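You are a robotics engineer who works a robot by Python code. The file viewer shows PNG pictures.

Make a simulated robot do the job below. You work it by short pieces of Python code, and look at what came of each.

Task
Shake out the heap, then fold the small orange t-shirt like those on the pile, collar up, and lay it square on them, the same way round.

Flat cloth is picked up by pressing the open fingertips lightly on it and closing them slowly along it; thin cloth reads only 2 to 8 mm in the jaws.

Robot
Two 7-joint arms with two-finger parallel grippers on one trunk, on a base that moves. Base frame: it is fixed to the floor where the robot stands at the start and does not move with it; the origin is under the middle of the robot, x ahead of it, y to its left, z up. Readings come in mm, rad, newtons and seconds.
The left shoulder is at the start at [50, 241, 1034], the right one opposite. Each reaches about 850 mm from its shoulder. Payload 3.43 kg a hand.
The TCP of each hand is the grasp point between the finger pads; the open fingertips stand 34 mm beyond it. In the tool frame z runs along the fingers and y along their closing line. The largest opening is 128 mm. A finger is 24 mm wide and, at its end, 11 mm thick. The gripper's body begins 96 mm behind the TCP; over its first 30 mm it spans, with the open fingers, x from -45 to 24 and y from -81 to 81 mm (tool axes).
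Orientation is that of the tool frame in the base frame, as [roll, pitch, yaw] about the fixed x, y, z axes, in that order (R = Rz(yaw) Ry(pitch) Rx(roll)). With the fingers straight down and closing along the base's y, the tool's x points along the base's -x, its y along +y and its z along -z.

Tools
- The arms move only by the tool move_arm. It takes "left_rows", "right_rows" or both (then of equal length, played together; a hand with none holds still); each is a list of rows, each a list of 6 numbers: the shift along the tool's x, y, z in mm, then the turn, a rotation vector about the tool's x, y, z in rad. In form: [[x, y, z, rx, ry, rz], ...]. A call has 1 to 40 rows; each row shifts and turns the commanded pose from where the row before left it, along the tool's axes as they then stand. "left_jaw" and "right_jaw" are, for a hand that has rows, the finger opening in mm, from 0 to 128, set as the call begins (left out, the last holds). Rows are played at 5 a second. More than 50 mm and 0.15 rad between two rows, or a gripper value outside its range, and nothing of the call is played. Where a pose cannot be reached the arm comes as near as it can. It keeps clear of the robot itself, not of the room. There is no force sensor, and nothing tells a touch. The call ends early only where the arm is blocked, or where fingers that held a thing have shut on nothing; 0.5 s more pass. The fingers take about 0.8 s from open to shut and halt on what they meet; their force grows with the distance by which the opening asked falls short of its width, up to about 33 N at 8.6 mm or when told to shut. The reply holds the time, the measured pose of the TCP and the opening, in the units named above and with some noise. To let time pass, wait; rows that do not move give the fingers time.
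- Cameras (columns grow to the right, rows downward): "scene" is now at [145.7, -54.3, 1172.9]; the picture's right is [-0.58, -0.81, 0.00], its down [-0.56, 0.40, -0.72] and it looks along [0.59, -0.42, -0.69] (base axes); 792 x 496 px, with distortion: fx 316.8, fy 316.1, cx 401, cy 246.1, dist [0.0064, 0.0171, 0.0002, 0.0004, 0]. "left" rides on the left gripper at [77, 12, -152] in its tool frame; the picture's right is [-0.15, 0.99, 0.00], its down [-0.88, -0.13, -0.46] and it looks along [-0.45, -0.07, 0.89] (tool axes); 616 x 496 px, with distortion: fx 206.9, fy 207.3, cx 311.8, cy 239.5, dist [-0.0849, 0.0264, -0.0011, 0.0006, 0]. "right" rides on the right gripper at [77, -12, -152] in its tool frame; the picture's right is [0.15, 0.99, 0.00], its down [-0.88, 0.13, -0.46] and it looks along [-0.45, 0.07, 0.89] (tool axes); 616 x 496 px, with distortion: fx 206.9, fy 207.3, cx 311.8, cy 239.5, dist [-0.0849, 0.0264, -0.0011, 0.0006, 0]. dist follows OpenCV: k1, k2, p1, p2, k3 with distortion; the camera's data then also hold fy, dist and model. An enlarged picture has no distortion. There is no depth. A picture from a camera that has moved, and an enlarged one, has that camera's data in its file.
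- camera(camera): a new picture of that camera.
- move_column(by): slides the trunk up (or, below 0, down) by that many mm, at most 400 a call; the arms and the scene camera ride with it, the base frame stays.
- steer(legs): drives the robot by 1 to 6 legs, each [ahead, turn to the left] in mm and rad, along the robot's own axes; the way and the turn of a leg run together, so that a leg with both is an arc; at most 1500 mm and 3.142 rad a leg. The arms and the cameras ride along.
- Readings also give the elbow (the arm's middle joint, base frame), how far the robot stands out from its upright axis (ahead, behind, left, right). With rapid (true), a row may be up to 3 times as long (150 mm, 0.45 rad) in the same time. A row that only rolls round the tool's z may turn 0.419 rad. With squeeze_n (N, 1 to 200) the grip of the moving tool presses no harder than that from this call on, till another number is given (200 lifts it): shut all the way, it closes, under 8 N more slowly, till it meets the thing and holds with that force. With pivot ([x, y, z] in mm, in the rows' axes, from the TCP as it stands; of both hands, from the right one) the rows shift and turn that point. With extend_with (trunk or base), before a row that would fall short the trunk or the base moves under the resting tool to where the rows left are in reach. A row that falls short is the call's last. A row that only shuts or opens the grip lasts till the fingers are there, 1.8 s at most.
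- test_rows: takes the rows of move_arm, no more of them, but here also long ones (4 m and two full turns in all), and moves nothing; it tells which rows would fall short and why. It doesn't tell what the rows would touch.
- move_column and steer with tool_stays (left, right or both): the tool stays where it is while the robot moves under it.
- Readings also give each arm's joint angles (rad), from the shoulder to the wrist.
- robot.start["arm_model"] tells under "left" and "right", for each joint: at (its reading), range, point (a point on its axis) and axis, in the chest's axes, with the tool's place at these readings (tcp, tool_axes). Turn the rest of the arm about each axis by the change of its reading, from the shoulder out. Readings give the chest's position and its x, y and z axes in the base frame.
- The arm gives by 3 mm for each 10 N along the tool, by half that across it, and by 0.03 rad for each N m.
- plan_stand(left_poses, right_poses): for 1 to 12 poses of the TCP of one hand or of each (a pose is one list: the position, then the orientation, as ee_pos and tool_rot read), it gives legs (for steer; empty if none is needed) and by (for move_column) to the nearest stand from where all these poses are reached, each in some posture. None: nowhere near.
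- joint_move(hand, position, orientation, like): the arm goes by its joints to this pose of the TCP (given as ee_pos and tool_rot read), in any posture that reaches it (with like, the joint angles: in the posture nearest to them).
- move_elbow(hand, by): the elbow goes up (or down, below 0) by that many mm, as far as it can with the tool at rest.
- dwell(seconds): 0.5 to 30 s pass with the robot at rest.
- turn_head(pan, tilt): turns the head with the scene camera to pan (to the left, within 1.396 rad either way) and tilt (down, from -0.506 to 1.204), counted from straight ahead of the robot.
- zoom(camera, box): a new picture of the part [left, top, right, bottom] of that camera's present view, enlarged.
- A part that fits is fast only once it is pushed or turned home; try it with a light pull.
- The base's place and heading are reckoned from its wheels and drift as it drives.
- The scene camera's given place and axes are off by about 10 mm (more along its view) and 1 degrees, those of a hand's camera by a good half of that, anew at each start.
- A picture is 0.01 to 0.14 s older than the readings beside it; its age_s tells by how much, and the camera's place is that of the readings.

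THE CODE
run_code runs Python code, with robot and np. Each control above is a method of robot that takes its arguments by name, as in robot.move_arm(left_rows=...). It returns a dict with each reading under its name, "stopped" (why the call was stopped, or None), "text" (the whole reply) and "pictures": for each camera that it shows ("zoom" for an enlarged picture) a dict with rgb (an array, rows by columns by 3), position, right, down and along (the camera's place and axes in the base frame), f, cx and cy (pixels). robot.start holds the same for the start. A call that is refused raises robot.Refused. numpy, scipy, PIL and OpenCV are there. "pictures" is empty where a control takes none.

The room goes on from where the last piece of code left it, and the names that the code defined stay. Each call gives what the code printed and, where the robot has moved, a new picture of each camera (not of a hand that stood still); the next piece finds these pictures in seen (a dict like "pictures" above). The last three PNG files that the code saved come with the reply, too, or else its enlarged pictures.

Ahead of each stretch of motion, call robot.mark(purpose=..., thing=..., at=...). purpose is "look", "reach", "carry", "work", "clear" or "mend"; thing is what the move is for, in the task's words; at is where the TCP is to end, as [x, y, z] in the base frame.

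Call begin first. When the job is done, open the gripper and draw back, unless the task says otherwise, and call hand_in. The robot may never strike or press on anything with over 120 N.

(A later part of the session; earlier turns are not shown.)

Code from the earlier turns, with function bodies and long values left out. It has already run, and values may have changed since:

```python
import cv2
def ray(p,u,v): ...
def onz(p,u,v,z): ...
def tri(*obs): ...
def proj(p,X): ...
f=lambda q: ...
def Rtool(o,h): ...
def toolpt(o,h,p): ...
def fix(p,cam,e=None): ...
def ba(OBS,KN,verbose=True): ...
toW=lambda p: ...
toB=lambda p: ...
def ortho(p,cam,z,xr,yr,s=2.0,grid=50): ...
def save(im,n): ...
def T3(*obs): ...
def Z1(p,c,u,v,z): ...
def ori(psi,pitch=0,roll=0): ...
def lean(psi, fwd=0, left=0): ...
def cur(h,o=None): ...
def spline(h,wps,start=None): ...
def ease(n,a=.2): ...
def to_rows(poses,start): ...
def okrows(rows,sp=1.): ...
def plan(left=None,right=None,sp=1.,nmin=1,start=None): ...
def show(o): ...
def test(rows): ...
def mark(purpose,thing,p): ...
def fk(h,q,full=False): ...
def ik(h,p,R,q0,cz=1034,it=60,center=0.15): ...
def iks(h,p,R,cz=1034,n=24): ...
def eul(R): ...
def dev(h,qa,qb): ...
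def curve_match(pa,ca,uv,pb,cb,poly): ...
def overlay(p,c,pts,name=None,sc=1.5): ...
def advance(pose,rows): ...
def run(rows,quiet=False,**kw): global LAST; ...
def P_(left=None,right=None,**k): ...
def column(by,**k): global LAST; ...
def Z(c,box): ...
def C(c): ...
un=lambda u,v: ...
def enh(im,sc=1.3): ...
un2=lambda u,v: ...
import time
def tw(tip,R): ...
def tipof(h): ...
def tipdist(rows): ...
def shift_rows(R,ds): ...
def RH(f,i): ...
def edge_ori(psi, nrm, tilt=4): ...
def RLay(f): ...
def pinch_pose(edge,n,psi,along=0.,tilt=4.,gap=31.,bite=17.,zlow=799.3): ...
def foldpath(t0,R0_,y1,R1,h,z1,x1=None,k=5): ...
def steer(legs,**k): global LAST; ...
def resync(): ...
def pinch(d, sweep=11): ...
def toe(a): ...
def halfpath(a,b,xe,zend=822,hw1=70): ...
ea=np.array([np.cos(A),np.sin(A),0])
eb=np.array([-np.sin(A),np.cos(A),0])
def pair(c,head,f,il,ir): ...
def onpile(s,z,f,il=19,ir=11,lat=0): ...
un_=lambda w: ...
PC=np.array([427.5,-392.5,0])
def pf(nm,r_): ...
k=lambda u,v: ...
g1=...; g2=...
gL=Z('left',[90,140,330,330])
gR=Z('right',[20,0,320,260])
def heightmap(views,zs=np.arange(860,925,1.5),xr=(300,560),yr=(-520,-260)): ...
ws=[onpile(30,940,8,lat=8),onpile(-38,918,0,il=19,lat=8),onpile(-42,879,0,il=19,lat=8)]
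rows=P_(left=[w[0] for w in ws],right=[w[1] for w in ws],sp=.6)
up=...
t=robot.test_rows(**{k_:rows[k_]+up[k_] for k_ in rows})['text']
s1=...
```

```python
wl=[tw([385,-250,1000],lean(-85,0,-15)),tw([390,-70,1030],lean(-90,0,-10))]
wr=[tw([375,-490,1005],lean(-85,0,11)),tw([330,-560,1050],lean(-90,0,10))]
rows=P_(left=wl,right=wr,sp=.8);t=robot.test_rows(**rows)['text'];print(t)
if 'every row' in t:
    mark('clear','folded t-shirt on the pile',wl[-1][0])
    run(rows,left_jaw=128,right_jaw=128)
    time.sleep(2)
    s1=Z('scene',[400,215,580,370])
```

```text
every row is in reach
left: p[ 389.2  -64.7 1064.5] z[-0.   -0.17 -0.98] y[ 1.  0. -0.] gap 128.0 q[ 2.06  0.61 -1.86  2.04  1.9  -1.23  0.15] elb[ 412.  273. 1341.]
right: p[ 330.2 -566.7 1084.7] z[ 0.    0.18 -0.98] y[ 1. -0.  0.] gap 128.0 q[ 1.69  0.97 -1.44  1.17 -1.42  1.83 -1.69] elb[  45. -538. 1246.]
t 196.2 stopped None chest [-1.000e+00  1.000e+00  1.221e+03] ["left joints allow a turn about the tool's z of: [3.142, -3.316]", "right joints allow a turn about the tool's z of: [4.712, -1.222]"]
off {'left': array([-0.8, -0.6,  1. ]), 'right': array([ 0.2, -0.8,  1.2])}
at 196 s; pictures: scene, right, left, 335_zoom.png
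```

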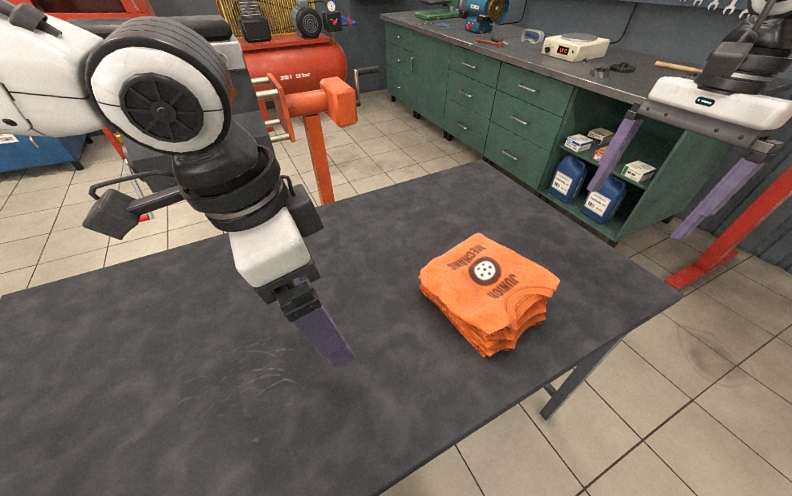

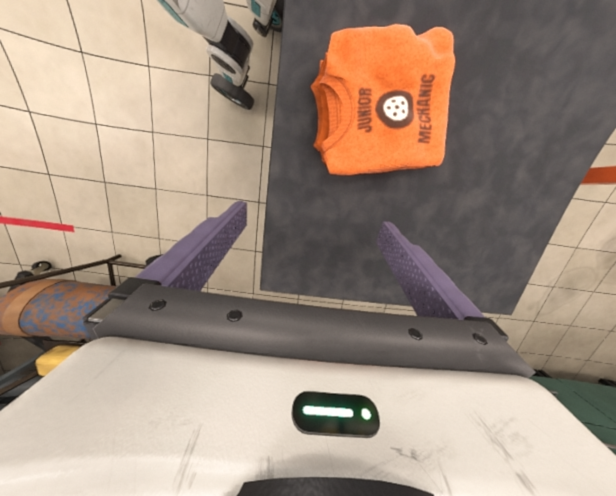

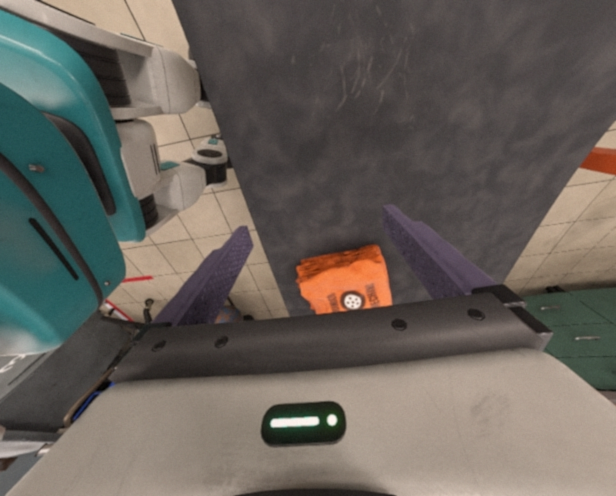

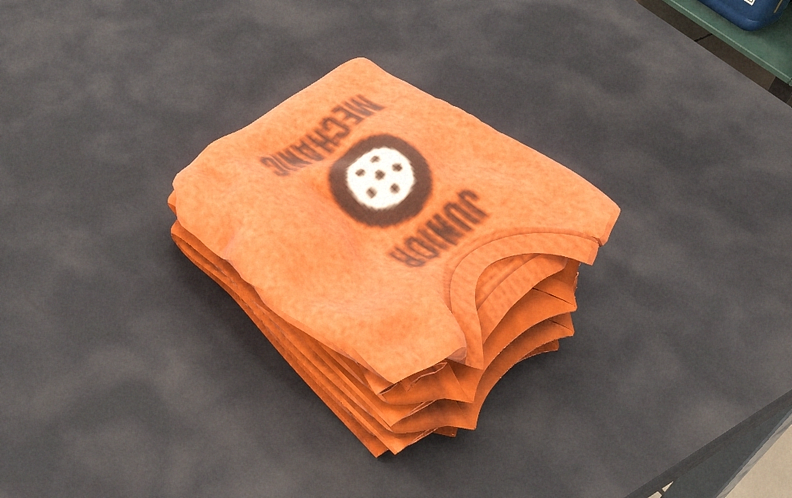

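```python
gR=Z('right',[295,10,475,190])
out=np.array([(520,-287),(546,-458),(355,-498),(329,-461),(311,-363),(325,-320),(520,-287)],float)
ims=[]
for p,c in((s1,'scene'),(gR,'right')):
    im=ortho(p,c,886,(280,570),(-530,-250),2.2)
    cv2.polylines(im,[np.stack([(-250-out[:,1])*2.2,(570-out[:,0])*2.2],1).astype(np.int32)],False,(0,0,255),1);ims.append(im)
save(np.hstack(ims),'a.png');save(cv2.resize(gR['rgb'],None,fx=1.5,fy=1.5,interpolation=cv2.INTER_CUBIC),'b.png')
```

```text
at 196 s; pictures: a.png, b.png
```

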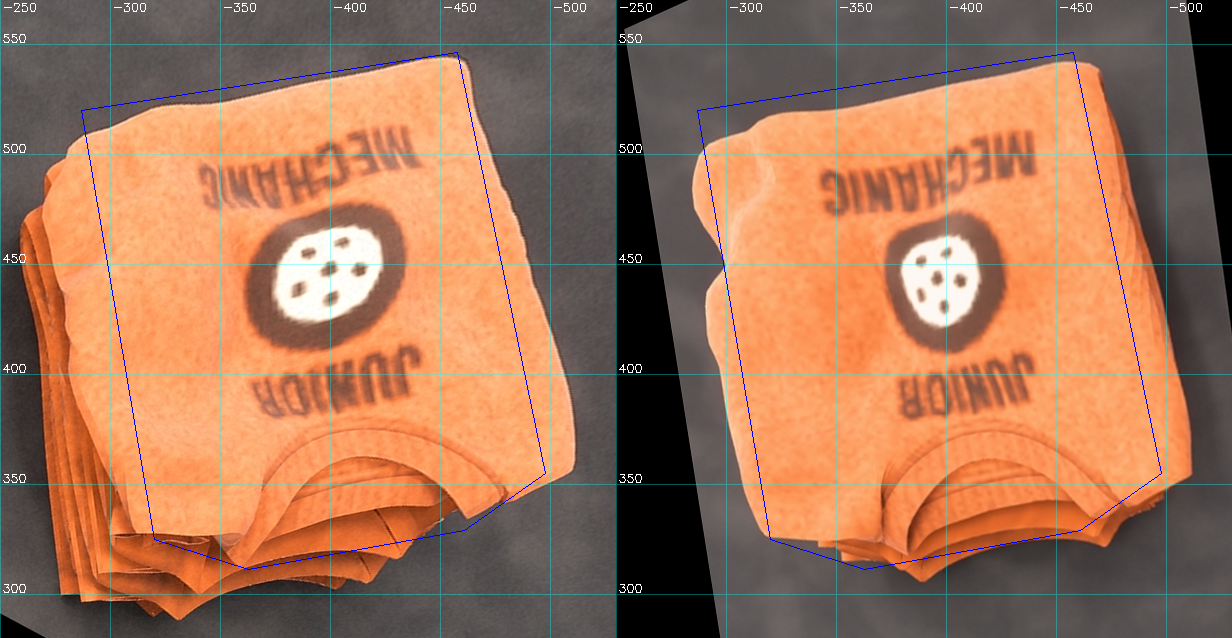

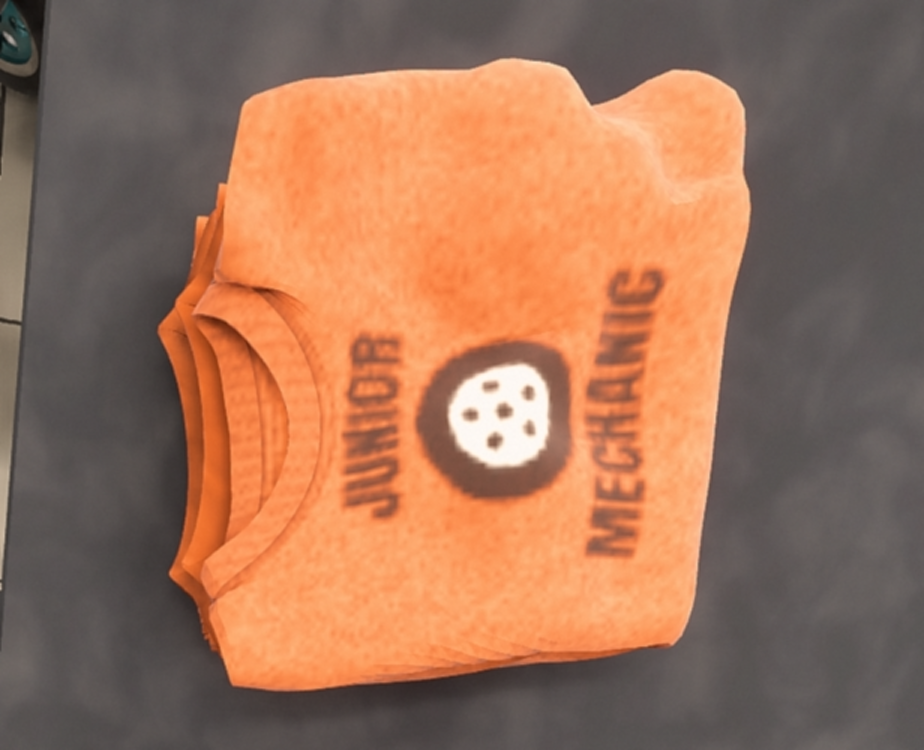

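Request:
hand_in()

```text
Handed in.
```

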